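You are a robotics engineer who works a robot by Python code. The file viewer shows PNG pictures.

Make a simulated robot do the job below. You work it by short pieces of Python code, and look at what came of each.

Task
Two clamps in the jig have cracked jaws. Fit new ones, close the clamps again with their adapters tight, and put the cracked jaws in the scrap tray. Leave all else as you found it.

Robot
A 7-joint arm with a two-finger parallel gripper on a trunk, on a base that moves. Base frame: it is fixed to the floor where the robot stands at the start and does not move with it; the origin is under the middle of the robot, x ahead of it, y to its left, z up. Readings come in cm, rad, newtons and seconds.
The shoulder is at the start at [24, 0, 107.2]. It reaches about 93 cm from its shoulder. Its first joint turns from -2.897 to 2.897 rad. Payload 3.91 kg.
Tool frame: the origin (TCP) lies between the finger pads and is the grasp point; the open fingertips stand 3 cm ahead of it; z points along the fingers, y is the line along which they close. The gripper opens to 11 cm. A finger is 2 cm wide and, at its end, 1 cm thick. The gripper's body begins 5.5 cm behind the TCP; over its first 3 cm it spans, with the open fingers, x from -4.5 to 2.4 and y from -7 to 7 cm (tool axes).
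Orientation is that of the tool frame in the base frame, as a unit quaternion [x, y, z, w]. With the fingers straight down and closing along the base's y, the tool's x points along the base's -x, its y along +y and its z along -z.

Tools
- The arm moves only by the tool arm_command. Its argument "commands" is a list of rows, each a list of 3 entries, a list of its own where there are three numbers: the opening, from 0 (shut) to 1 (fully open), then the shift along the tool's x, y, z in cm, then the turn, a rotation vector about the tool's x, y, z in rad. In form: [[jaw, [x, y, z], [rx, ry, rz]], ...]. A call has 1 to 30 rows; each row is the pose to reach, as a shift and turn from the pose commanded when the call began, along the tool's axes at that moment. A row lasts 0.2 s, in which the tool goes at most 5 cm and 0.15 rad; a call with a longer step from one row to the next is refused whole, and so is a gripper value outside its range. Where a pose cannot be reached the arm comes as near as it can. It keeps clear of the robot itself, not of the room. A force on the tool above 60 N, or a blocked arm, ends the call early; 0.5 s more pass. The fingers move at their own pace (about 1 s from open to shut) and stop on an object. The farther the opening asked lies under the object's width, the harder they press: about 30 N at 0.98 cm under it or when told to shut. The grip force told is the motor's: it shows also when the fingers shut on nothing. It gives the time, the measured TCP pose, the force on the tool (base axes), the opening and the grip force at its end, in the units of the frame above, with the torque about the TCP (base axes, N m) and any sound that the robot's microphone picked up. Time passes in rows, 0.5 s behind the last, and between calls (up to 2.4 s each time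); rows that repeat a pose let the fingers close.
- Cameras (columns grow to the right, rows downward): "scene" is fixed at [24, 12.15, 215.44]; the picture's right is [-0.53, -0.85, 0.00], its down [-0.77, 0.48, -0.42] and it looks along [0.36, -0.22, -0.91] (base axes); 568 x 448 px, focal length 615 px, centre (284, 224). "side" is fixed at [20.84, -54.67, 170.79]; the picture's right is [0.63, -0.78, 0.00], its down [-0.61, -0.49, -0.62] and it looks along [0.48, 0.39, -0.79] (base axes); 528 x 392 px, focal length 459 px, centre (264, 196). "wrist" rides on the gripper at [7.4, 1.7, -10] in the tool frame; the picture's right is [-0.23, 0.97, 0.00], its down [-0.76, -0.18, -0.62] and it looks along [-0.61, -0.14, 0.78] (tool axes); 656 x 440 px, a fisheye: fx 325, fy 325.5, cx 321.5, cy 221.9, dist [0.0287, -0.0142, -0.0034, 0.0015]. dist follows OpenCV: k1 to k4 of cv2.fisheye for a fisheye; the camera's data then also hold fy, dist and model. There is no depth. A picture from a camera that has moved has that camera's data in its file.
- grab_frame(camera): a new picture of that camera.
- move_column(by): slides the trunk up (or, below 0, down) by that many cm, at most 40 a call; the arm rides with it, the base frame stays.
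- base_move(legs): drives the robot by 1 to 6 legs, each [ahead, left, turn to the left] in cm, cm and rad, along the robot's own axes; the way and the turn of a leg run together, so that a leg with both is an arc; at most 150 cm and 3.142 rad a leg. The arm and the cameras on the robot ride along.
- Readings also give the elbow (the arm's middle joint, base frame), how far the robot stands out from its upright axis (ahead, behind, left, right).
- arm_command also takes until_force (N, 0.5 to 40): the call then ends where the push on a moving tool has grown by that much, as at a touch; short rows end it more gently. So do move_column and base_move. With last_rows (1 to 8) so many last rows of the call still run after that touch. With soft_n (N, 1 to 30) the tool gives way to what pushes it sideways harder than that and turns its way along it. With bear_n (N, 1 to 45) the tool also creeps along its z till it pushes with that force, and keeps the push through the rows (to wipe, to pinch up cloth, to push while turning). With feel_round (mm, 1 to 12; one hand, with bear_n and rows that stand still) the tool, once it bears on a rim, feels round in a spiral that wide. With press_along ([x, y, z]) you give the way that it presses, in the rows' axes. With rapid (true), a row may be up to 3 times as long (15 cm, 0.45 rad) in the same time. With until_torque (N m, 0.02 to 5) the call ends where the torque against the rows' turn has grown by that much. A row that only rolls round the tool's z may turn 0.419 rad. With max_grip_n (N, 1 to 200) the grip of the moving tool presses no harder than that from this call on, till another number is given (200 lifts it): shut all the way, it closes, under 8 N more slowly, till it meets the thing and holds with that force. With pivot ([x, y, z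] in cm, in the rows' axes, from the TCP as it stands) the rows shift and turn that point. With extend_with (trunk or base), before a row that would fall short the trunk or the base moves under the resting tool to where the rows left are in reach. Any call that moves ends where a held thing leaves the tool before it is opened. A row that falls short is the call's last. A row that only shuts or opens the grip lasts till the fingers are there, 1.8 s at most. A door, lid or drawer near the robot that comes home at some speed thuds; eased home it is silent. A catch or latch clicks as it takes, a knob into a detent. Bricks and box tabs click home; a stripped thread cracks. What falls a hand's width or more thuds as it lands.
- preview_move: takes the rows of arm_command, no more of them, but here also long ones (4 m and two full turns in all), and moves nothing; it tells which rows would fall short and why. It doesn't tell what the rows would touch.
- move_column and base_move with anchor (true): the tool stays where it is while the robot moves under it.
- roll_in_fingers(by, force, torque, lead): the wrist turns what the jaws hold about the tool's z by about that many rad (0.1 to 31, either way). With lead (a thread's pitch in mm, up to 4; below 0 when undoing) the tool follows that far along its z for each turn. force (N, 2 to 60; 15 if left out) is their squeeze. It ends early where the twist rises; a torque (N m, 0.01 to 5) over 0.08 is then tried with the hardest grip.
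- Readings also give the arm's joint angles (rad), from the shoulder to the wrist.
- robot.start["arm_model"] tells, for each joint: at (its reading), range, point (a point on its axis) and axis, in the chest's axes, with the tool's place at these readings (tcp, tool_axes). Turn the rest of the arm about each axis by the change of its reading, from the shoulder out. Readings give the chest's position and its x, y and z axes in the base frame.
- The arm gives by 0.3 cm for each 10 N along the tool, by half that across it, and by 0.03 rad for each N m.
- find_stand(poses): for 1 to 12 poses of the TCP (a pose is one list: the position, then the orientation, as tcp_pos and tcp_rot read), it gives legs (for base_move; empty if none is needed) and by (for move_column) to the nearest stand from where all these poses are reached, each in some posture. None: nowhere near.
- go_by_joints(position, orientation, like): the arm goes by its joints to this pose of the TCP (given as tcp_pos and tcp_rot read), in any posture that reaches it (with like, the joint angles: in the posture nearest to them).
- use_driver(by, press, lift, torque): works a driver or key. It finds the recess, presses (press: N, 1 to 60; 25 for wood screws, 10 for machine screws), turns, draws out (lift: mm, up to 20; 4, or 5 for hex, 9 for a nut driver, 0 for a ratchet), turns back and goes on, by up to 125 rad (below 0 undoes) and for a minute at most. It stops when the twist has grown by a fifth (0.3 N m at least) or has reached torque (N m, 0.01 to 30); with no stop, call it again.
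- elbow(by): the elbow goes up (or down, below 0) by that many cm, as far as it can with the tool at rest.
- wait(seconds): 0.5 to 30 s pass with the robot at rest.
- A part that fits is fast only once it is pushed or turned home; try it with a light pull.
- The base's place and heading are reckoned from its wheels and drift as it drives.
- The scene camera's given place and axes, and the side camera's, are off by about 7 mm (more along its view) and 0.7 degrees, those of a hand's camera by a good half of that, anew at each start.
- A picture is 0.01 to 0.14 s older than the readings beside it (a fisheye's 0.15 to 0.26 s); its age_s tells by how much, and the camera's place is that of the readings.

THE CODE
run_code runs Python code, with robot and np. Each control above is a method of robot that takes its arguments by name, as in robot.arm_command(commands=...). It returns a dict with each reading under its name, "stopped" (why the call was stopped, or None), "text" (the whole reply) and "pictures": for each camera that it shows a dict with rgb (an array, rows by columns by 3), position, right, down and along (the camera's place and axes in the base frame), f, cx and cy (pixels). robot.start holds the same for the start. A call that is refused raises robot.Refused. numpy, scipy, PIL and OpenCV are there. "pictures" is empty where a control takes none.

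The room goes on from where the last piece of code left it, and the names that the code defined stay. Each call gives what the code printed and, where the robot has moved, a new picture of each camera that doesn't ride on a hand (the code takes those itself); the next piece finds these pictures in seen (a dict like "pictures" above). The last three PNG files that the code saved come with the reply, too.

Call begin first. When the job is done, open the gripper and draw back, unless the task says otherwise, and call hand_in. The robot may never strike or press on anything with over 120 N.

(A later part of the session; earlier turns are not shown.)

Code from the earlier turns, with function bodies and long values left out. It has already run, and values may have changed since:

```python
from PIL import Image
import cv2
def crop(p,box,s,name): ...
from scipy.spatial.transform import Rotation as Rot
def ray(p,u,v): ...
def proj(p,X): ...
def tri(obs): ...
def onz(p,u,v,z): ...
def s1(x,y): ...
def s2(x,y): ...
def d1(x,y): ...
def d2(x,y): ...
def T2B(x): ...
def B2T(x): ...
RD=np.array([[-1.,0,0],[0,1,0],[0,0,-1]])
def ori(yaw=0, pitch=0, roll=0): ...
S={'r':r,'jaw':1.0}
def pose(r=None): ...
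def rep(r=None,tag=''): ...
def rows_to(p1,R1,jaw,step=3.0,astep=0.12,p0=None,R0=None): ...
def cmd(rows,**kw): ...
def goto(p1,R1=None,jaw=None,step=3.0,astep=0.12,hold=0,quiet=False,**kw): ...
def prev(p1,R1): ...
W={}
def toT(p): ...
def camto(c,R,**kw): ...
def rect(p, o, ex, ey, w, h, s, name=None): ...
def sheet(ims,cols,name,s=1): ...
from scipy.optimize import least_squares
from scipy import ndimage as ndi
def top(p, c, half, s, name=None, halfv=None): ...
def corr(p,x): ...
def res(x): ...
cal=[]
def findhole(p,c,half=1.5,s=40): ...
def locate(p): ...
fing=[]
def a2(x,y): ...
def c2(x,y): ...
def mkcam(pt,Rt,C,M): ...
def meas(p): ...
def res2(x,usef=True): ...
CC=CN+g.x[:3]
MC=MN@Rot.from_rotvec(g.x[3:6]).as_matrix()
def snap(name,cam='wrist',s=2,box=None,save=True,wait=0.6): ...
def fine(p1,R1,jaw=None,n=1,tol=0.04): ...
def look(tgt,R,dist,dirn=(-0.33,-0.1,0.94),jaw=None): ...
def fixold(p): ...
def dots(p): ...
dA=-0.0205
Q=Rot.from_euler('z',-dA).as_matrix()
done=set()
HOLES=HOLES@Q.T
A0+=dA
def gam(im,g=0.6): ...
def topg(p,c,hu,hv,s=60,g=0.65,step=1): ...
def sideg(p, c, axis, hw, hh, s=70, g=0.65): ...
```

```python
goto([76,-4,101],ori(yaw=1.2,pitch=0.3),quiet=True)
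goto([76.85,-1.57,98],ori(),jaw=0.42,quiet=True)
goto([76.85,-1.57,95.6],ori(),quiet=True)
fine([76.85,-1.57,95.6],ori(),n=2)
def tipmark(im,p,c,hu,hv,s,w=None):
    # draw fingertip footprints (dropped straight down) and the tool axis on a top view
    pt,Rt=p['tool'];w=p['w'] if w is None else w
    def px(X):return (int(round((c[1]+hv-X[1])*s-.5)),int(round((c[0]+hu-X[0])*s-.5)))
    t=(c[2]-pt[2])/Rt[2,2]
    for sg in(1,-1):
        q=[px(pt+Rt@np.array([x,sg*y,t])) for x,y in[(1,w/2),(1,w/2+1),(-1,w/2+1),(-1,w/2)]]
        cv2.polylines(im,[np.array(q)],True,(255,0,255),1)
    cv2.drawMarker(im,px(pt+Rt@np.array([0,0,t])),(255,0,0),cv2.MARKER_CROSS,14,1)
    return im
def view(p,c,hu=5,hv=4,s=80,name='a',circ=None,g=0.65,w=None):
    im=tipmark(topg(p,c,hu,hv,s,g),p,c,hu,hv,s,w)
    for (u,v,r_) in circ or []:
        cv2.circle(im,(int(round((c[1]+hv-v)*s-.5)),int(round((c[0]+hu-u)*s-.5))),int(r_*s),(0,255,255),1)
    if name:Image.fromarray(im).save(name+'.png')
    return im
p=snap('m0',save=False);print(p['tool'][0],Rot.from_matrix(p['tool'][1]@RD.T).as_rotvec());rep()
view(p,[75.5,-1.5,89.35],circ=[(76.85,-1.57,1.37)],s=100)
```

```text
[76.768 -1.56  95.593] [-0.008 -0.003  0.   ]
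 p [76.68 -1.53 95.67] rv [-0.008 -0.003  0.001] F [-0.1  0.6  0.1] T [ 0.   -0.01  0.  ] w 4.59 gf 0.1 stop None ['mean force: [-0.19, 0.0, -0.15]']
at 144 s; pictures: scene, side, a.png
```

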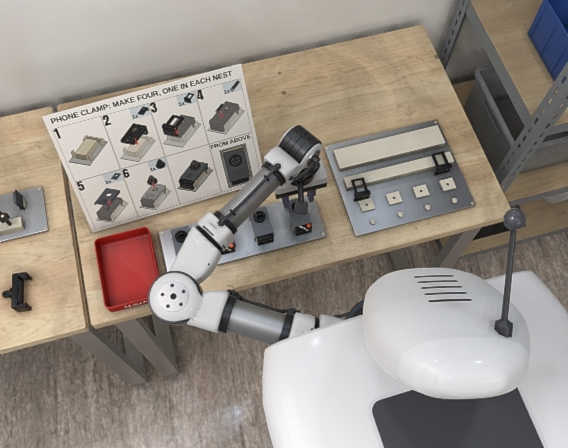

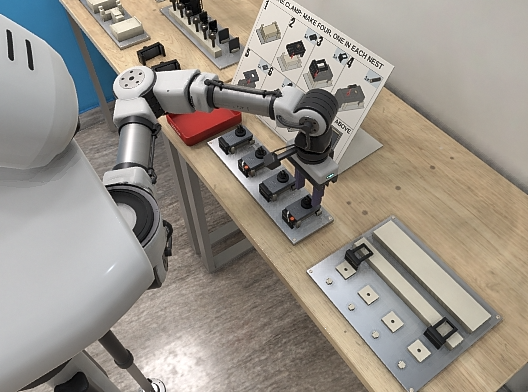

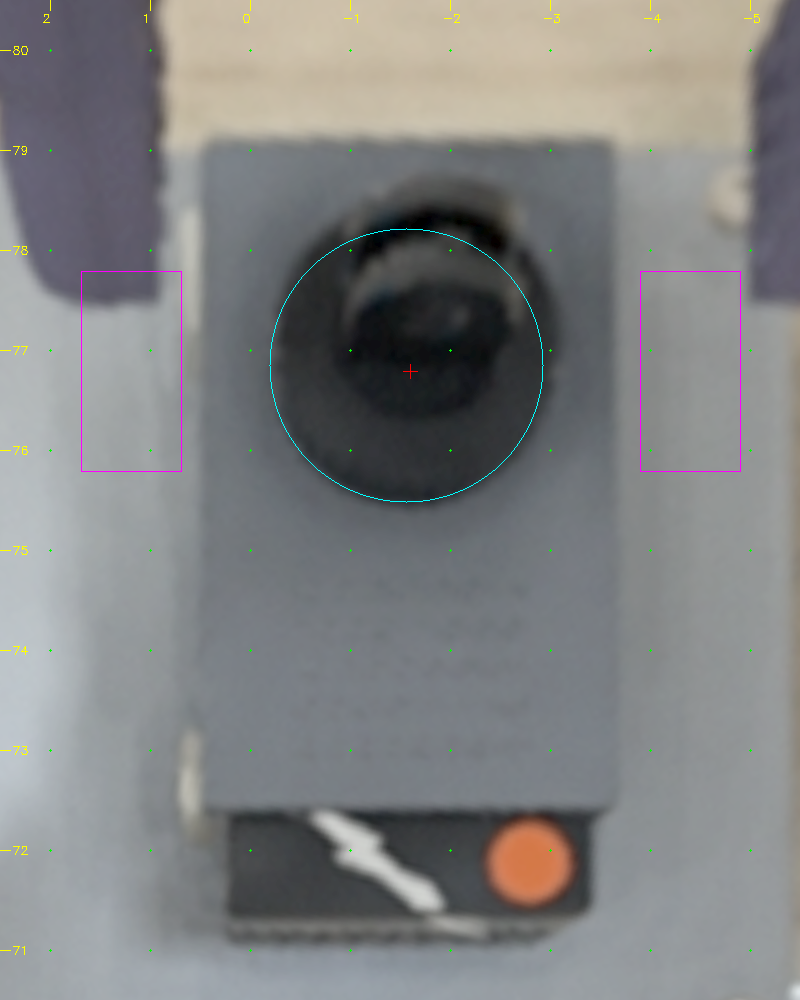

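```python
def st():
    p=snap('t',save=False);pt,Rt=p['tool'];return pt,Rot.from_matrix(Rt@RD.T).as_rotvec()
for i in range(5):
    fine([76.83,-1.59,95.6],ori());print(*st(),S['r']['joint angles'])
```

```text
[76.874 -1.683 95.618] [0.001 0.002 0.001] [-1.131, 1.632, 1.365, 2.169, -1.74, -1.709, -1.035]
[76.964 -1.522 95.603] [0.001 0.003 0.001] [-1.133, 1.63, 1.363, 2.168, -1.738, -1.71, -1.033]
[76.825 -1.633 95.534] [ 0.001 -0.005  0.001] [-1.138, 1.628, 1.363, 2.18, -1.733, -1.703, -1.038]
[76.788 -1.643 95.584] [-0.001 -0.007 -0.   ] [-1.138, 1.628, 1.361, 2.178, -1.735, -1.705, -1.038]
[76.71  -1.636 95.525] [ 0.003  0.003 -0.001] [-1.133, 1.63, 1.363, 2.173, -1.74, -1.71, -1.037]
at 152 s; pictures: scene, side
```

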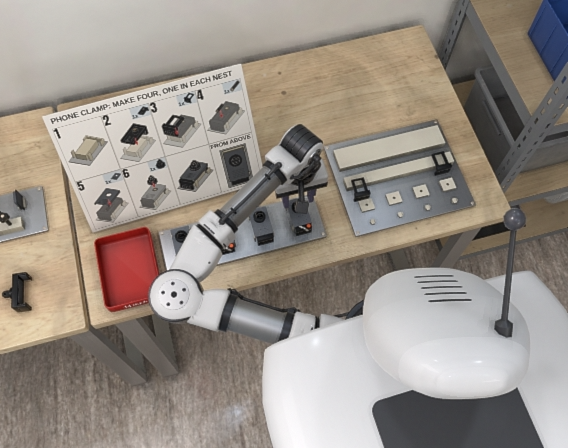

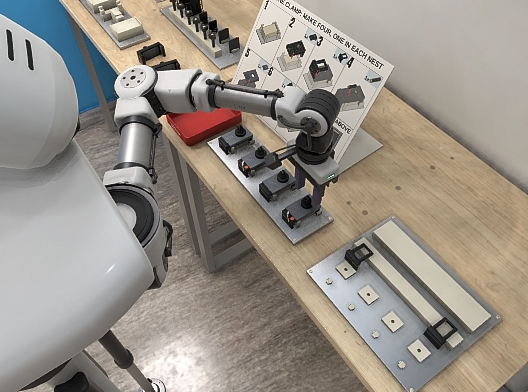

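```python
def band(p):
    if 'bp' not in p:
        g_=np.log(p['rgb'].astype(np.float32).mean(2)+20)
        b=cv2.GaussianBlur(g_,(0,0),1.2)-cv2.GaussianBlur(g_,(0,0),4)
        p['bp']=b/np.sqrt(cv2.GaussianBlur(b*b,(0,0),6)+0.008**2)
    return p['bp']
def samp(im,uv):return ndi.map_coordinates(im,[uv[:,1],uv[:,0]],order=1,mode='nearest')
def hits(o,X,lo,hi):
    d=X-o;d=np.where(np.abs(d)<1e-9,1e-9,d);t0=(np.array(lo)-o)/d;t1=(np.array(hi)-o)/d
    a=np.minimum(t0,t1).max(1);b=np.maximum(t0,t1).min(1);return (a<b)&(b>0)&(a<1)
VC=[25.33,16.36,7.38,-1.59]
BOX=[((70.9,v-3,86.4),(80,v+3,89.8)) for v in VC]+[((75,v-1.8,89),(78.7,v+1.8,92.6)) for v in VC]
def visible(p,X,boxes=None,held=None):
    uv=proj(p,X);ok=(uv[:,0]>8)&(uv[:,0]<648)&(uv[:,1]>6)&(uv[:,1]<300-(uv[:,0]-110)*0.15)&(np.hypot(uv[:,0]-322,uv[:,1]-222)<335)
    pt,Rt=p['tool'];Xt=(X-pt)@Rt;w=p['w']/2
    for s in(1,-1):
        ys=sorted([s*(w-0.35),s*(w+2.3)]);ok&=~hits(CC,Xt,(-1.6,ys[0],-7),(1.6,ys[1],3.3))
    if held is not None:ok&=~hits(CC,Xt,*held)
    for lo,hi in (BOX if boxes is None else boxes):ok&=~hits(p['position'],X,lo,hi)
    return ok
def gridpts(u0,u1,v0,v1,z,st=0.1):
    u,v=np.meshgrid(np.arange(u0,u1,st),np.arange(v0,v1,st));return np.c_[u.ravel(),v.ravel(),np.full(u.size,z)]
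def moved(p,x):
    pt,Rt=p['tool'];R2=Rot.from_rotvec(x[3:6]).as_matrix()@Rt;q=dict(p);q.update(mkcam(pt+x[:3],R2,CC,MC));q['tool']=(pt+x[:3],R2);return q
# heights of wood and plate from several views
views=[W[k] for k in('j0','k2','k3','k4','k5','k6','m0')]
def score(X):
    vs=[(samp(band(p),proj(p,X)),visible(p,X)) for p in views];t=0;n=0
    for i in range(len(vs)):
        for j in range(i):
            m=vs[i][1]&vs[j][1];t+=(vs[i][0][m]*vs[j][0][m]).sum();n+=m.sum()
    return t/max(n,1)
print([(z,round(score(gridpts(80.5,87,-13,2,z,0.15)),3)) for z in np.arange(85,86.5,0.15).round(2)])
sheet([topg(W['j0'],[76,2,85.7],14,20,30,step=2)],1,'a')
```

```text
[(np.float64(85.0), np.float64(0.341)), (np.float64(85.15), np.float64(0.407)), (np.float64(85.3), np.float64(0.447)), (np.float64(85.45), np.float64(0.453)), (np.float64(85.6), np.float64(0.421)), (np.float64(85.75), np.float64(0.364)), (np.float64(85.9), np.float64(0.306)), (np.float64(86.05), np.float64(0.254)), (np.float64(86.2), np.float64(0.221)), (np.float64(86.35), np.float64(0.193))]
at 152 s; pictures: a.png
```

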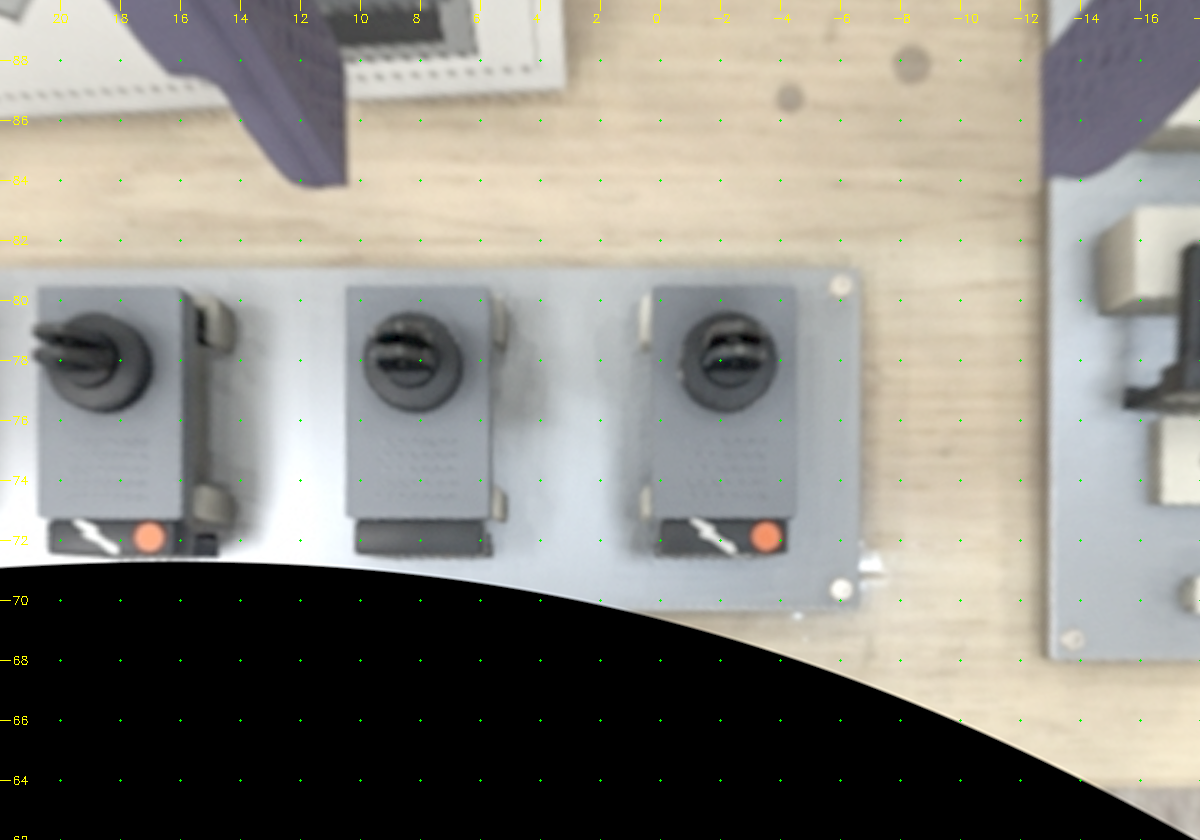

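```python
from scipy.optimize import minimize
def scr(z):return np.vstack([gridpts(u-.6,u+.6,v-.6,v+.6,z,0.05) for u,v in[(80.3,-5.9),(70.3,-5.9),(68.7,-13.5)]])
print([(float(z),round(score(scr(z)),3)) for z in np.arange(85.6,86.7,0.1).round(2)])
def signpts(x,st=0.15):
    v,z=np.meshgrid(np.arange(3.6,40,st),np.arange(86,95,st));v=v.ravel();z=z.ravel()
    return np.c_[x[0]+x[1]*(v-15)+x[2]*(z-90),v,z]
views=[W[k] for k in('j0','j1','j2','k0','k1','k2','k3','w0') if 'tool' in W[k]]
o=minimize(lambda x:-score(signpts(x,0.25)),[88.9,-0.04,0.5],method='Nelder-Mead',options=dict(initial_simplex=np.array([[88.9,-0.04,0.5],[89.4,-0.04,0.5],[88.9,-0.06,0.5],[88.9,-0.04,0.55]]),xatol=1e-3,fatol=1e-4))
print(o.x,o.fun);SG=o.x
```

```text
[(85.6, np.float64(0.517)), (85.7, np.float64(0.492)), (85.8, np.float64(0.497)), (85.9, np.float64(0.526)), (86.0, np.float64(0.535)), (86.1, np.float64(0.527)), (86.2, np.float64(0.512)), (86.3, np.float64(0.498)), (86.4, np.float64(0.49)), (86.5, np.float64(0.469)), (86.6, np.float64(0.441)), (86.7, np.float64(0.402))]
[89.313 -0.046  0.537] -0.5580457821689715
at 152 s; pictures: none, as the robot has not moved
```

```python
ZT=85.4
PTS=np.vstack([gridpts(81.8,85,-12,40,ZT),gridpts(85,94,-12,2,ZT),gridpts(65,81.8,-12,-7.6,ZT),gridpts(65,68.8,-7.6,30,ZT),scr(86.0),signpts(SG,0.12)]+[gridpts(71.9,72.9,v-1.6,v+1.6,89.3,0.05) for v in(VC[0],VC[2])])
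def locz(p,refs,pts=None,boxes=None,held=None,verbose=True):
    pts=PTS if pts is None else pts
    Xs=[];Is=[]
    B=(BOX if boxes is None else boxes)
    for ref in refs:
        m=(visible(ref,pts,B,ref.get('held'))&visible(p,pts,B,held))|((pts[:,2]==89.3)&visible(ref,pts,[],ref.get('held'))&visible(p,pts,[],held))
        X=pts[m];I=samp(band(ref),proj(ref,X));Xs.append(X);Is.append(I)
    X=np.vstack(Xs);I=np.concatenate(Is)
    if len(X)>25000:
        k=np.random.RandomState(0).choice(len(X),25000,replace=False);X=X[k];I=I[k]
    b=band(p);sc_=np.array([1,1,1,.05,.05,.05])
    def rs(x):return np.r_[samp(b,proj(moved(p,x*sc_),X))-I,x[3:]*sc_[3:]/0.003*2]
    def jac(x):return np.array([(rs(x+e*0.01)-rs(x-e*0.01))/0.02 for e in np.eye(6)]).T
    best=min(([du,dv,dz,0,0,0] for du in(-.12,0,.12) for dv in(-.15,0,.15) for dz in(-.12,0,.12)),key=lambda x:np.abs(rs(np.array(x))).mean())
    o=least_squares(rs,np.array(best,float),jac=jac,loss='soft_l1',f_scale=0.5,max_nfev=25)
    q=moved(p,o.x*sc_);cc=np.corrcoef(samp(b,proj(q,X)),I)[0,1];q['cc']=cc
    if held is not None:q['held']=held
    if verbose:print('loc',q['tool'][0],Rot.from_matrix(q['tool'][1]@RD.T).as_rotvec(),'d',o.x[:3],'n',len(X),'cc %.2f'%cc)
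    return q
import time
REFB=[W['m0']]
t=time.time()
for k in('k3','j0','k2','k4'):q=locz(W[k],REFB)
print(time.time()-t)
for d in [(0,0,0),(0,.1,0),(0.1,0,0),(0,0,.5),(-.1,-.1,0),(0,0,-.5)]:
    cmd([[S['jaw'],(RD.T@np.array(d)).tolist(),[0,0,0]]]);print(d,end=' ');q=locz(snap('t',save=False),REFB)
```

```text
loc [76.846 -1.916 97.327] [ 0.002 -0.001  0.02 ] d [-0.058  0.018 -0.033] n 17640 cc 0.95
loc [ 77.808   0.378 102.994] [0.012 0.006 0.019] d [ 0.075 -0.167 -0.01 ] n 17333 cc 0.92
loc [75.878  6.401 98.137] [0.004 0.    0.021] d [-0.093 -0.133  0.043] n 14923 cc 0.88
loc [74.097 -2.053 97.112] [ 0.003 -0.501  0.027] d [-0.134  0.02  -0.115] n 9981 cc 0.87
3.837010383605957
(0, 0, 0) loc [76.788 -1.592 95.6  ] [0.003 0.003 0.   ] d [0.078 0.045 0.076] n 20438 cc 0.99
(0, 0.1, 0) loc [76.828 -1.449 95.602] [0.003 0.003 0.   ] d [ 0.     0.053 -0.01 ] n 20580 cc 0.99
(0.1, 0, 0) loc [76.923 -1.472 95.603] [ 0.003  0.003 -0.   ] d [-0.034  0.097 -0.024] n 20618 cc 0.99
(0, 0, 0.5) loc [76.831 -1.453 96.03 ] [0.004 0.003 0.   ] d [-0.015  0.014 -0.03 ] n 20626 cc 0.99
(-0.1, -0.1, 0) loc [76.801 -1.548 96.136] [0.004 0.004 0.   ] d [-0.061  0.04   0.005] n 20734 cc 0.99
(0, 0, -0.5) loc [76.793 -1.536 95.581] [0.003 0.003 0.   ] d [-0.021  0.046 -0.01 ] n 20633 cc 0.99
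at 159 s; pictures: scene, side
```

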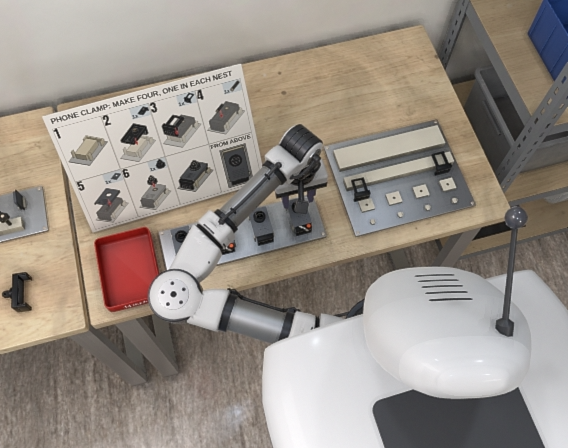

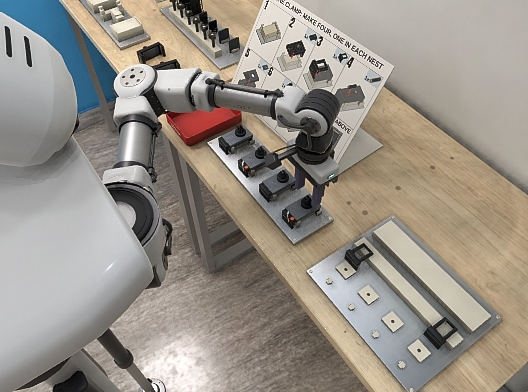

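```python
SITE={'refs':REFB,'pts':None,'boxes':None,'held':None}
def fix(name='t',verbose=True):
    q=locz(snap(name,save=False),SITE['refs'],SITE['pts'],SITE['boxes'],SITE['held'],verbose);W[name]=q;return q
def mv(d,jaw=None,n=1,rv=(0,0,0),hold=0,quiet=True,**kw):
    R0=pose()[1];d=R0.T@np.array(d,float);rv=R0.T@np.array(rv,float);jaw=S['jaw'] if jaw is None else jaw
    rows=[[jaw,(d*i/n).tolist(),(rv*i/n).tolist()] for i in range(1,n+1)]
    r=cmd(rows+[rows[-1]]*hold,**kw)
    if not quiet or r['stopped']:rep()
    return r
def servo(p1,R1=None,tol=0.035,n=5,atol=0.006,name='t',verbose=False):
    R1=ori() if R1 is None else R1
    for i in range(n+1):
        q=fix(name,verbose);pt,Rt=q['tool'];d=np.array(p1)-pt;rv=Rot.from_matrix(R1@Rt.T).as_rotvec()
        rv=np.where(np.abs(rv)>atol,rv*0.8,0)
        if q['cc']<0.6:print('poor fix',q['cc']);break
        if (np.abs(d[:2]).max()<tol and abs(d[2])<2.5*tol and not rv.any()) or i==n:break
        g_=1.0 if np.linalg.norm(d)>0.2 else 0.75
        mv(d*g_,rv=rv,n=int(max(1,np.ceil(np.linalg.norm(d)/2),np.ceil(np.linalg.norm(rv)/0.1))))
    print('servo',i,pt,Rot.from_matrix(Rt@R1.T).as_rotvec(),'cc %.2f'%q['cc']);return q
mv([0,0,0],jaw=0.32,hold=2)
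q=servo([76.83,-1.59,93.2])
mv([0,0,-1.3],n=13,until_force=3,quiet=False)
q=fix('m1');rep()
view(q,[75.5,-1.5,89.35],circ=[(76.83,-1.59,1.37)],s=100)
```

```text
servo 5 [76.879 -1.557 93.21 ] [ 0.001  0.002 -0.   ] cc 0.97
 p [76.89 -1.59 92.24] rv [ 0.002  0.002 -0.001] F [-0.4  0.8  0.7] T [-0.03  0.   -0.01] w 3.48 gf 0.1 stop stopped in row 12: the force on the tool changed by as much as was asked; the commanded pose now lies on the row's line, as far along as the tool got ["joints allow a turn about the tool's z of: [4.014, -1.92]", 'heard: pop', "stopped in row 12: the force on the tool changed by as much as was asked; the commanded pose now lies on the row's line, as far along as the tool got"]
loc [76.899 -1.608 92.415] [ 0.001  0.002 -0.   ] d [0.007 0.054 0.116] n 11145 cc 0.96
 p [76.89 -1.59 92.24] rv [ 0.002  0.002 -0.001] F [-0.6 -0.2  0.2] T [ 0.   -0.01  0.01] w 3.48 gf 0.1 stop None ['mean force: [-0.16, 0.5, 0.24]']
at 169 s; pictures: scene, side, a.png
```

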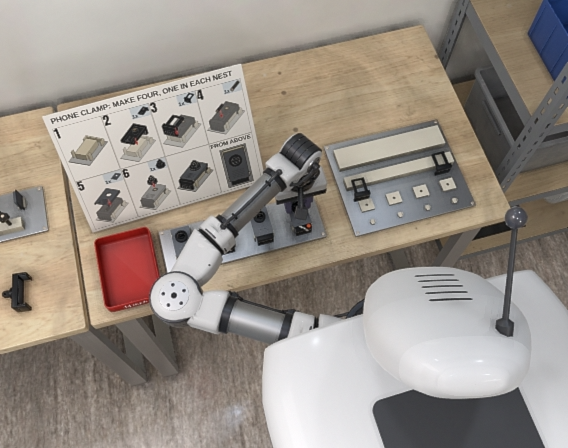

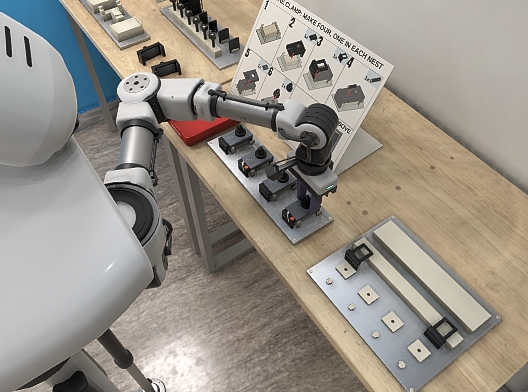

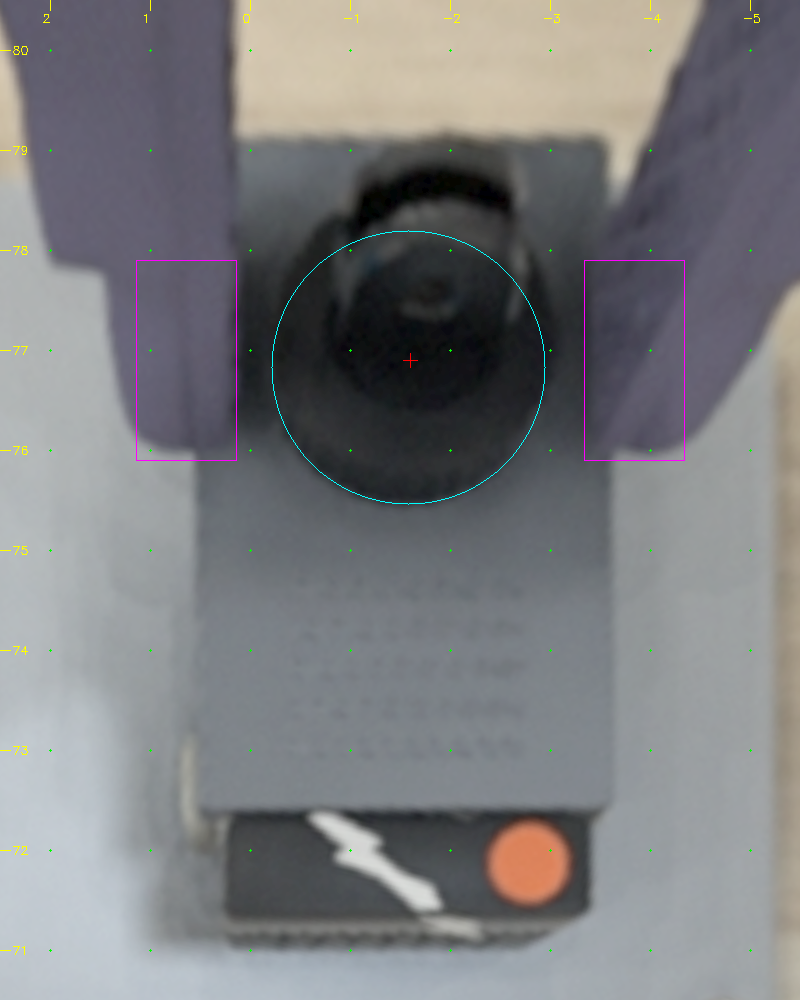

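```python
q=servo([76.84,-1.59,92.55],n=3)
cmd([[0.0,[0,0,0],[0,0,0]]]*3,max_grip_n=35);rep()
S['r']=robot.wait(seconds=1);rep()
for k in range(3):
    cmd([[0.0,[0,0,0],[0,0,-0.05*i]] for i in(1,2,3)]+[[0.0,[0,0,0],[0,0,-0.15]]]*2,until_torque=1.2);rep()
q=fix('m2');view(q,[75.5,-1.5,89.35],circ=[(76.83,-1.59,1.37)],s=100)
```

```text
servo 3 [76.859 -1.537 92.515] [0.001 0.002 0.   ] cc 0.96
 p [76.92 -1.61 92.43] rv [ 0.001  0.004 -0.001] F [-0.1  0.5  0.4] T [-0.01  0.01  0.02] w 2.66 gf 30.0 stop None ['mean force: [0.04, -0.21, 0.0]', "joints allow a turn about the tool's z of: [4.014, -1.92]", 'heard: snap']
 p [76.92 -1.61 92.43] rv [ 0.001  0.004 -0.001] F [ 0.  -1.4 -0.6] T [-0.04  0.02 -0.01] w 2.66 gf 29.7 stop None ['mean force: [0.12, 0.05, 0.05]']
 p [76.93 -1.61 92.44] rv [-0.     0.002  0.144] F [0.2 0.6 0.2] T [-0.01  0.01 -0.16] w 2.66 gf 29.9 stop None ['mean force: [0.67, 0.35, -0.02]', "joints allow a turn about the tool's z of: [4.189, -1.745]"]
 p [76.93 -1.59 92.44] rv [0.    0.    0.293] F [0.4 0.2 0.2] T [-0.06  0.01 -0.08] w 2.66 gf 29.6 stop None ['mean force: [-0.2, 0.52, 0.17]', "joints allow a turn about the tool's z of: [4.189, -1.745]"]
 p [76.89 -1.6  92.45] rv [ 0.002 -0.002  0.445] F [1.5 3.  0.1] T [ 0.08 -0.04 -0.08] w 2.66 gf 30.0 stop None ['mean force: [2.89, 1.13, 0.34]', "joints allow a turn about the tool's z of: [4.363, -1.571]"]
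loc [76.831 -1.573 92.516] [ 0.011 -0.004  0.449] d [-0.013 -0.026  0.038] n 5677 cc 0.85
at 180 s; pictures: scene, side, a.png
```

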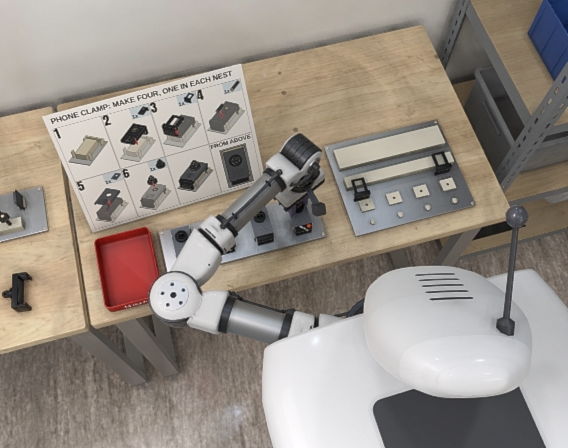

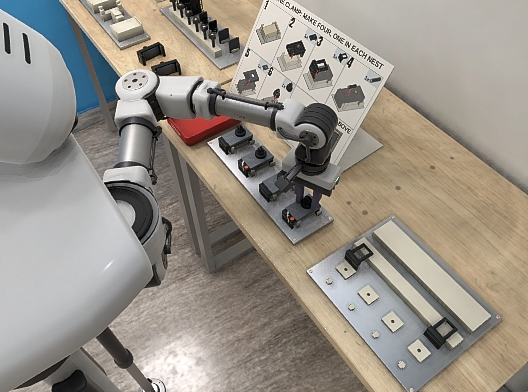

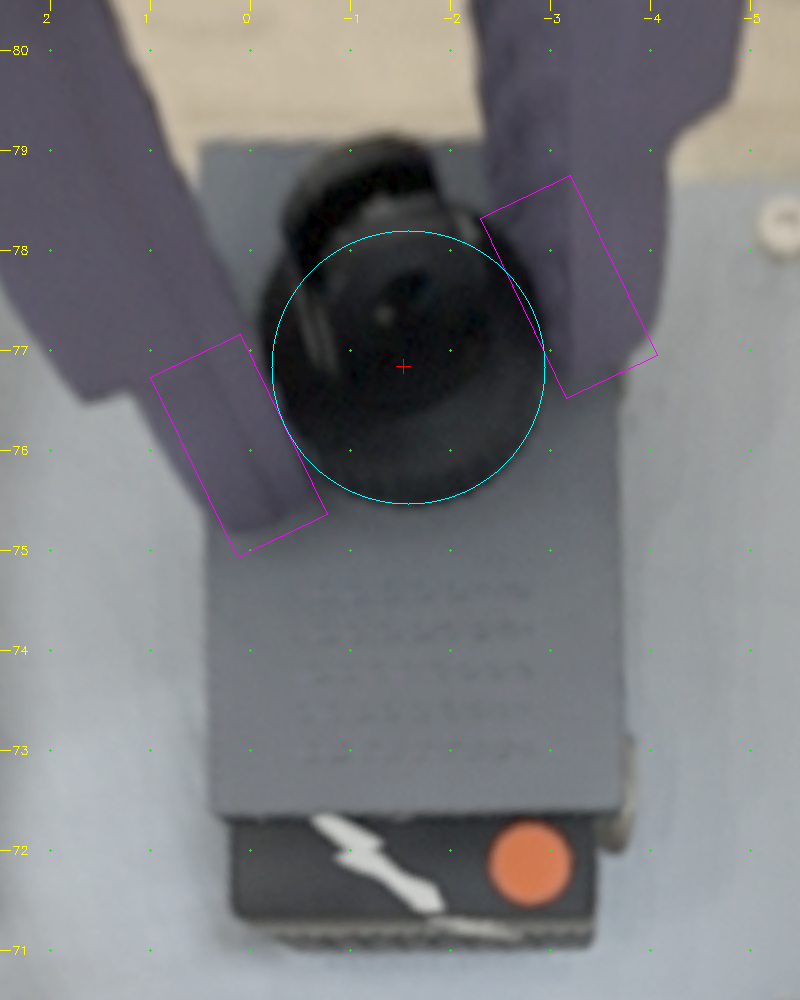

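```python
r=robot.roll_in_fingers(by=-6.28,force=15,lead=-1.27);S['r']=r;print(r['text'])
q=fix('m3');view(q,[75.5,-1.5,89.35],circ=[(76.83,-1.59,1.37)],s=100)
```

```text
time: 211.5
tcp_pos: [72.91, -24.1, 92.59]
tcp_rot: [-0.072, 0.997, 0.001, 0.001]
contact_force: [-0.2, -0.9, 0.6]
mean force: [-0.06, 0.0, -0.07]
torque: [0.02, -0.04, 0.04]
grip_width: 4.2
gripper_force: 0.1
joint angles: [-1.121, 1.47, 1.374, 2.196, -1.6, -1.794, -1.492]
elbow: [61.59, 9.27, 105.05]
trunk travel left (down, up): [-60.2, 8.0]
robot x, y, heading: [12.16, -8.71, -0.279]
stands out: [67.6, 34.0, 37.9, 34.0]
chest position: [25.54, -12.41, 108.23]
chest axes: [[0.9613, -0.2755, 0.0], [0.2755, 0.9613, 0.0], [0.0, 0.0, 1.0]]
fingers rolled: -6.283
strokes: 3
loc [76.707 -1.634 92.738] [ 0.011 -0.003  0.445] d [-0.036  0.011  0.098] n 6151 cc 0.85
at 212 s; pictures: scene, side, a.png
```

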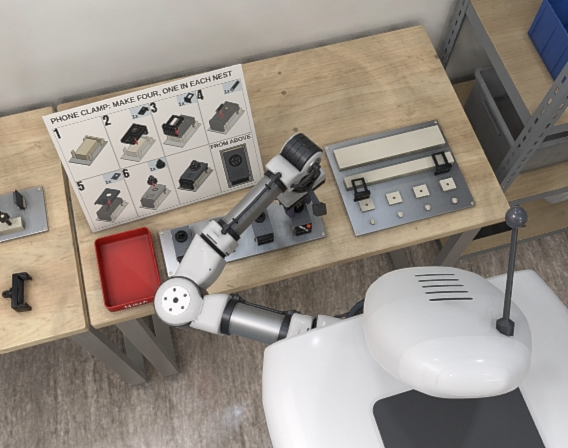

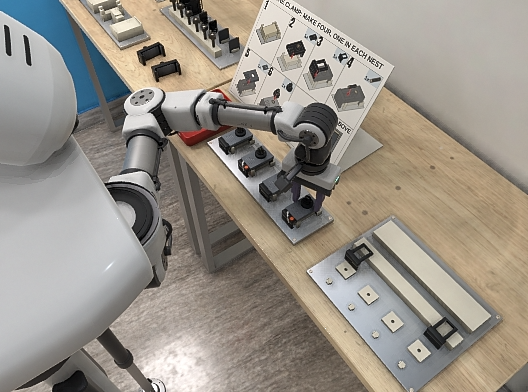

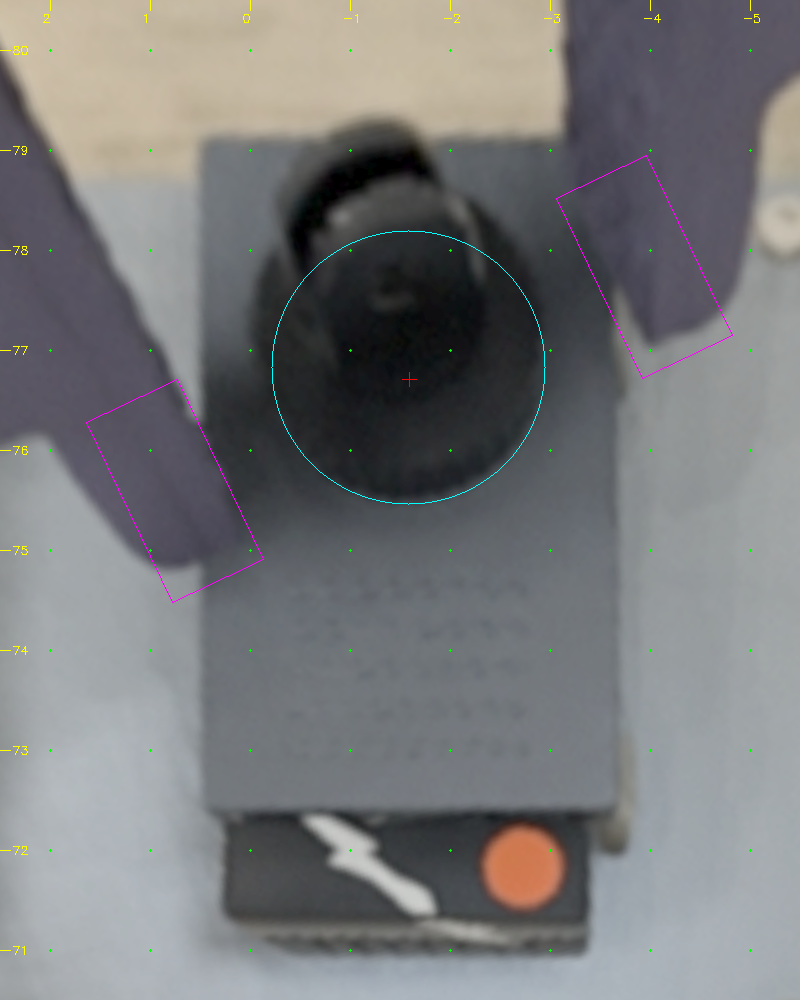

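```python
q=servo([76.83,-1.59,92.68],ori(),n=4)
r=robot.roll_in_fingers(by=-12.56,force=15,lead=-1.27);S['r']=r;print(r['text'])
q=fix('m3');view(q,[75.5,-1.5,89.35],circ=[(76.83,-1.59,1.37)],s=100)
```

```text
servo 3 [76.801 -1.58  92.706] [-0.004  0.004  0.003] cc 0.96
time: 273.5
tcp_pos: [73.13, -24.09, 93.63]
tcp_rot: [0.15, 0.989, 0.0, 0.001]
contact_force: [0.1, -0.3, -0.3]
torque: [0.0, -0.01, -0.02]
grip_width: 2.68
gripper_force: 13.2
joint angles: [-1.098, 1.367, 1.314, 2.194, -1.548, -1.897, -1.044]
elbow: [61.76, 8.59, 102.27]
trunk travel left (down, up): [-60.4, 7.8]
robot x, y, heading: [12.16, -8.71, -0.279]
stands out: [67.7, 34.0, 37.4, 34.0]
chest position: [25.6, -12.43, 109.01]
chest axes: [[0.9613, -0.2755, 0.0], [0.2755, 0.9613, 0.0], [0.0, 0.0, 1.0]]
fingers rolled: -12.566
strokes: 6
stopped: it has come off its thread and is still held
loc [76.774 -1.548 93.593] [-0.    -0.002 -0.001] d [-0.093 -0.004 -0.014] n 13551 cc 0.97
at 274 s; pictures: scene, side, a.png
```

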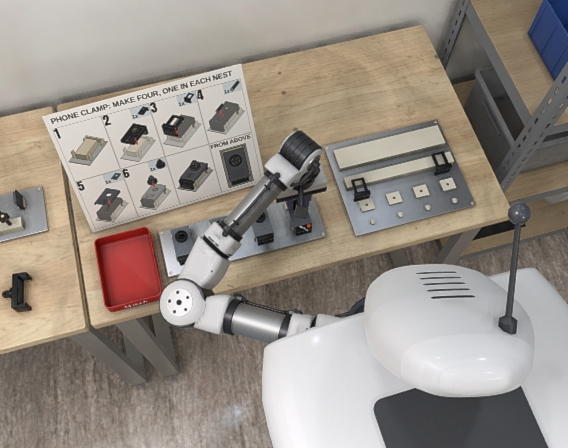

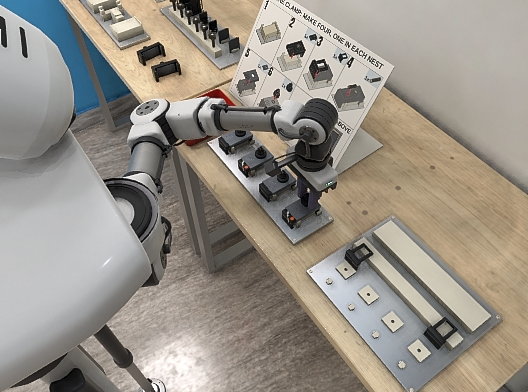

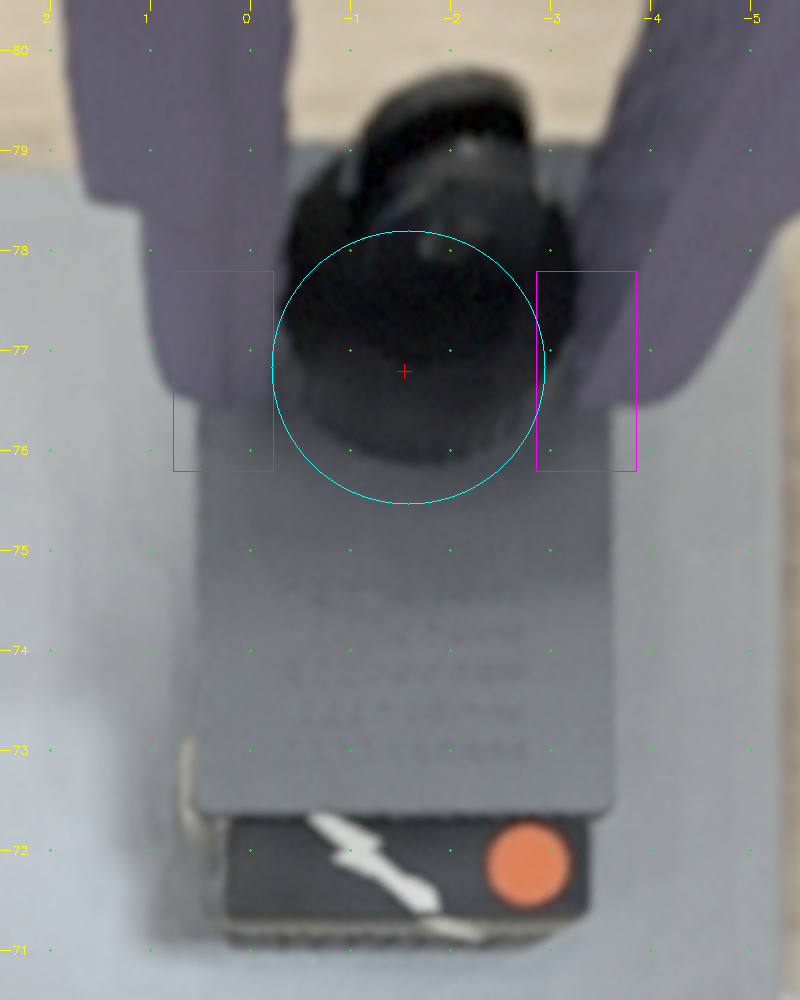

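```python
S['jaw']=0.0
mv([0,0,1.0],n=3,max_grip_n=20,quiet=False)
SITE['held']=((-1.6,-1.6,0),(1.6,1.6,4.2))
mv([2.5,0,2],n=3,quiet=False)
q=fix('m4');view(q,[75.5,-1.5,89.35],circ=[(76.83,-1.59,0.32)],s=100)
crop(q,(230,100,430,260),5,'b.png')
```

```text
p [76.74 -1.74 94.45] rv [ 0.    -0.002 -0.003] F [ 0.5 -0.7  0.6] T [ 0.02 -0.02  0.  ] w 2.68 gf 17.9 stop None ["joints allow a turn about the tool's z of: [4.014, -1.92]"]
 p [79.46 -1.69 96.48] rv [ 0.     0.    -0.003] F [ 1.  -0.1 -0.3] T [ 0.03 -0.    0.04] w 2.68 gf 18.5 stop None ["joints allow a turn about the tool's z of: [4.014, -2.094]"]
loc [79.262 -1.711 96.449] [ 0.002 -0.003 -0.002] d [-0.172  0.011 -0.024] n 12526 cc 0.94
at 277 s; pictures: scene, side, a.png, b.png
```

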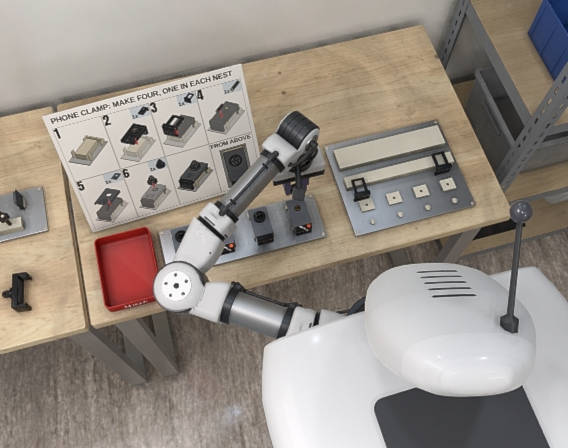

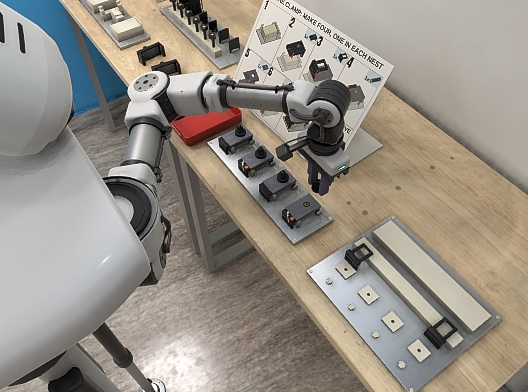

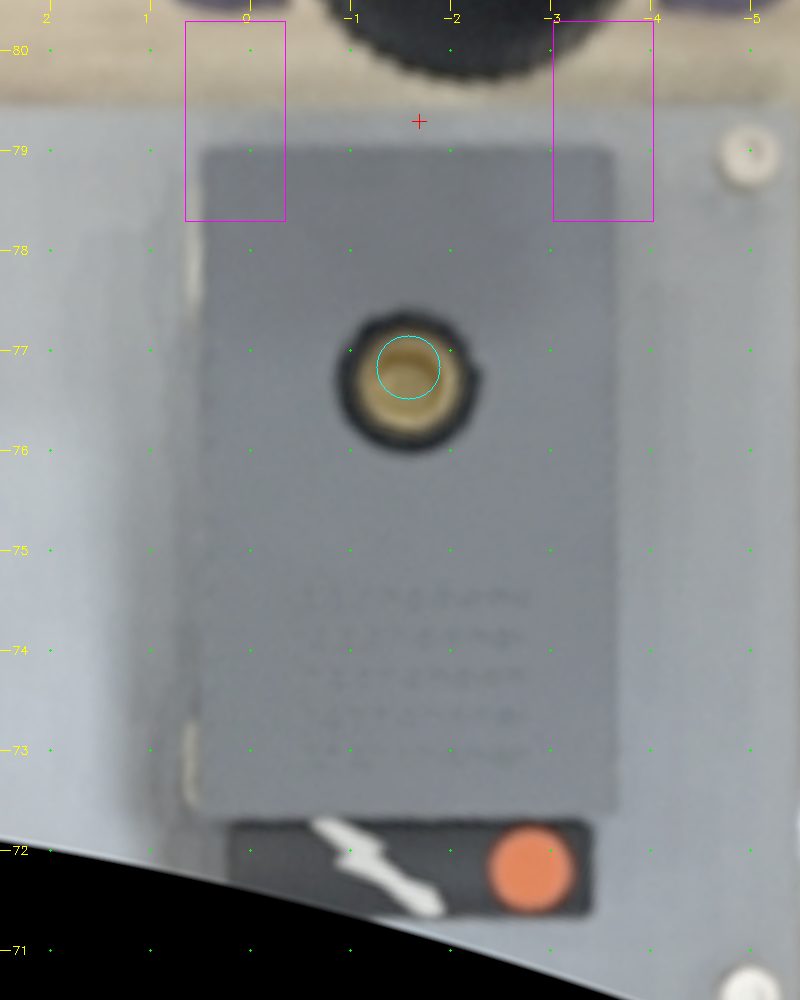

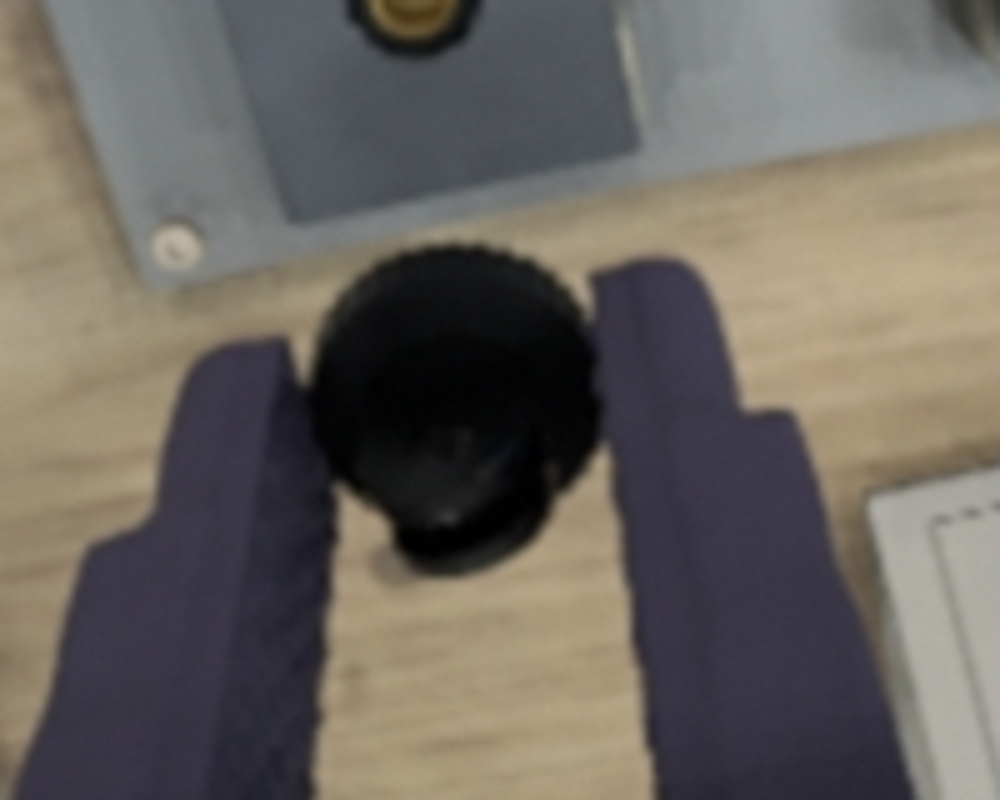

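```python
def intool(p):
    # the same picture with the tool as frame: u=-x, v=y, z=-z
    q=dict(p);q.update(mkcam(np.zeros(3),RD,CC,MC));q['tool']=(np.zeros(3),RD);return q
def draw3(p,curves,box,s,name,g=0.6):
    im=np.ascontiguousarray(np.array(Image.fromarray(gam(p['rgb'],g)).crop(box).resize((int((box[2]-box[0])*s),int((box[3]-box[1])*s)),Image.BICUBIC)))
    cols=[(0,255,255),(255,255,0),(255,0,255),(0,255,0),(255,80,80)]
    for i,c in enumerate(curves):
        uv=(proj(p,np.array(c,float))+.5-np.array(box[:2]))*s-.5
        cv2.polylines(im,[np.round(uv*16).astype(np.int32)],False,cols[i%5],1,cv2.LINE_AA,4)
    if name:Image.fromarray(im).save(name+'.png')
    return im
def circle(u,v,z,r_):
    a=np.linspace(0,2*np.pi,60);return np.c_[u+r_*np.cos(a),v+r_*np.sin(a),np.full(60,z)]
goto([76,-24.75,97],ori(),step=3,quiet=True)
goto([76,-24.75,93],ori(),step=2)
p=snap('n0',save=False)
draw3(intool(p),[circle(0,0,-3.15,1.35),circle(0,0,-2.45,1.35)],(270,130,370,230),9,'a')
view(p,[75.5,-24.75,86.62],hu=4,circ=[(74.655,-24.755,0.37)],s=100,name='b')
```

```text
p [ 76.17 -24.79  93.02] rv [ 0.    -0.002 -0.003] F [-1.   0.7  0.5] T [-0.04 -0.01  0.  ] w 2.68 gf 18.8 stop None ["joints allow a turn about the tool's z of: [4.538, -1.396]"]
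at 280 s; pictures: scene, side, a.png, b.png
```

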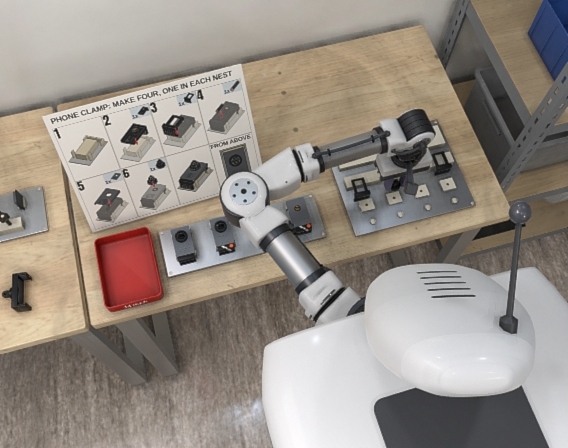

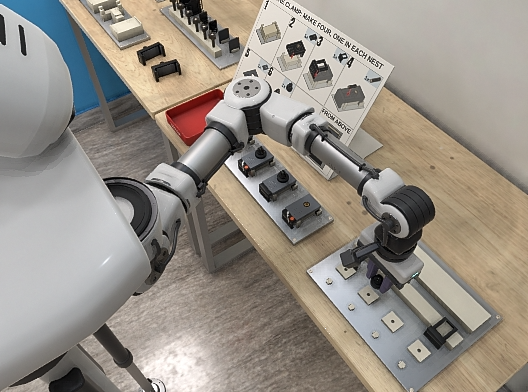

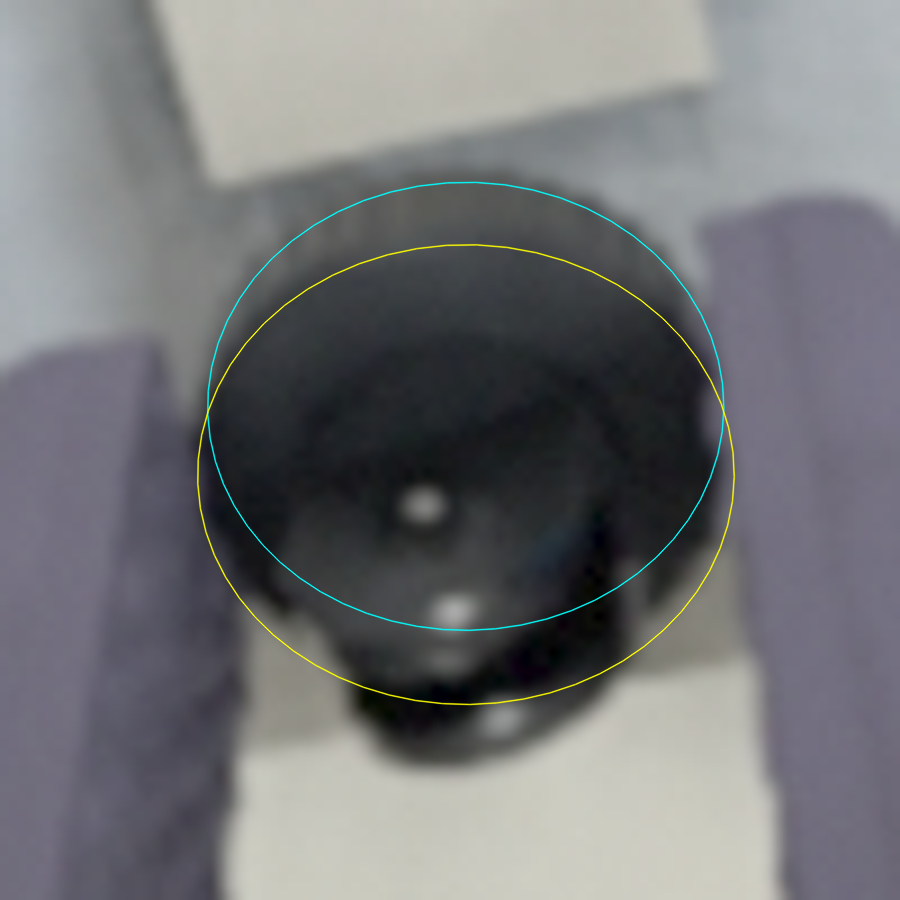

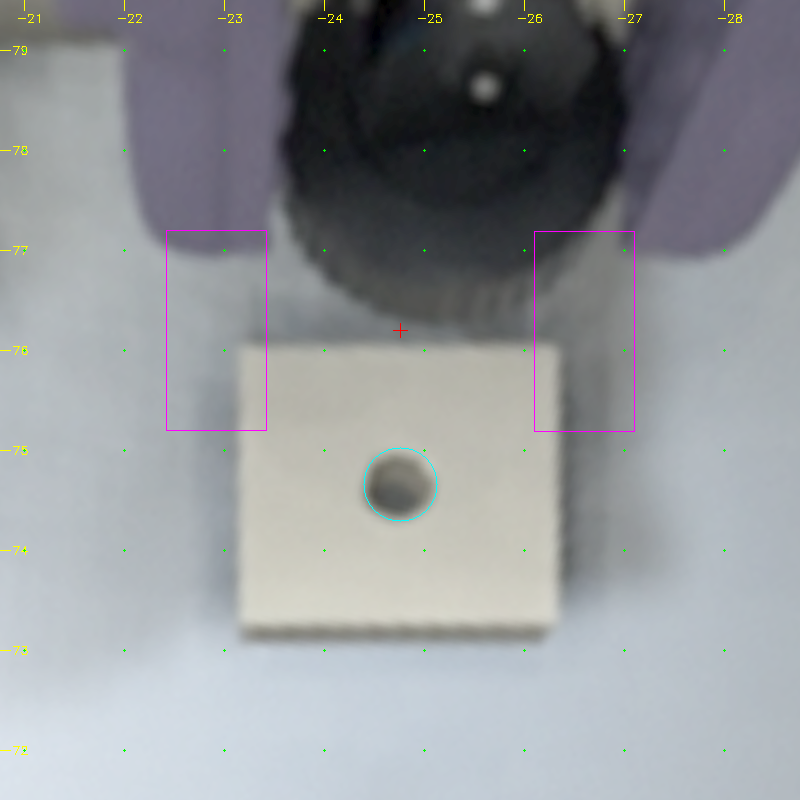

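```python
PP=np.vstack([gridpts(72.9,76.4,v-1.9,v+1.9,86.62,0.07) for v in HOLES[:,1]]+[gridpts(65,94,-12,-7.6,ZT),scr(86.0)])
HELD_AD=((-1.7,-1.7,0),(1.7,1.7,4.0))
W['n0']['held']=HELD_AD
REFP=[W['n0']]
BOXP=[((76,-21.5,86),(82,-15,90))]
def site(refs,pts=None,boxes=None,held=None):SITE.update(refs=refs,pts=pts,boxes=boxes,held=held)
site(REFP,PP,BOXP,HELD_AD)
q=servo([74.69,-24.70,90.9],tol=0.025,n=6)
mv([0,0,-1.4],n=14,until_force=2.5,quiet=False)
q=fix('n1');rep()
view(q,[75.5,-24.75,86.62],hu=4,circ=[(74.64,-24.74,1.35)],s=100,name='b')
```

```text
servo 3 [ 74.696 -24.718  90.949] [ 0.001  0.    -0.003] cc 0.95
 p [ 74.72 -24.72  89.95] rv [ 0.    -0.002 -0.003] F [-0.3 -0.7  0.4] T [-0.01 -0.02 -0.02] w 2.68 gf 18.4 stop stopped in row 13: the force on the tool changed by as much as was asked; the commanded pose now lies on the row's line, as far along as the tool got ["joints allow a turn about the tool's z of: [4.538, -1.396]", "stopped in row 13: the force on the tool changed by as much as was asked; the commanded pose now lies on the row's line, as far along as the tool got"]
loc [ 74.746 -24.743  89.941] [ 0.001  0.002 -0.003] d [ 0.028  0.01  -0.021] n 13941 cc 0.94
 p [ 74.72 -24.72  89.95] rv [ 0.    -0.002 -0.003] F [-0.7  0.1 -0.1] T [-0.01 -0.02  0.03] w 2.68 gf 18.3 stop None ['mean force: [0.52, -0.26, -0.14]']
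at 288 s; pictures: scene, side, b.png
```

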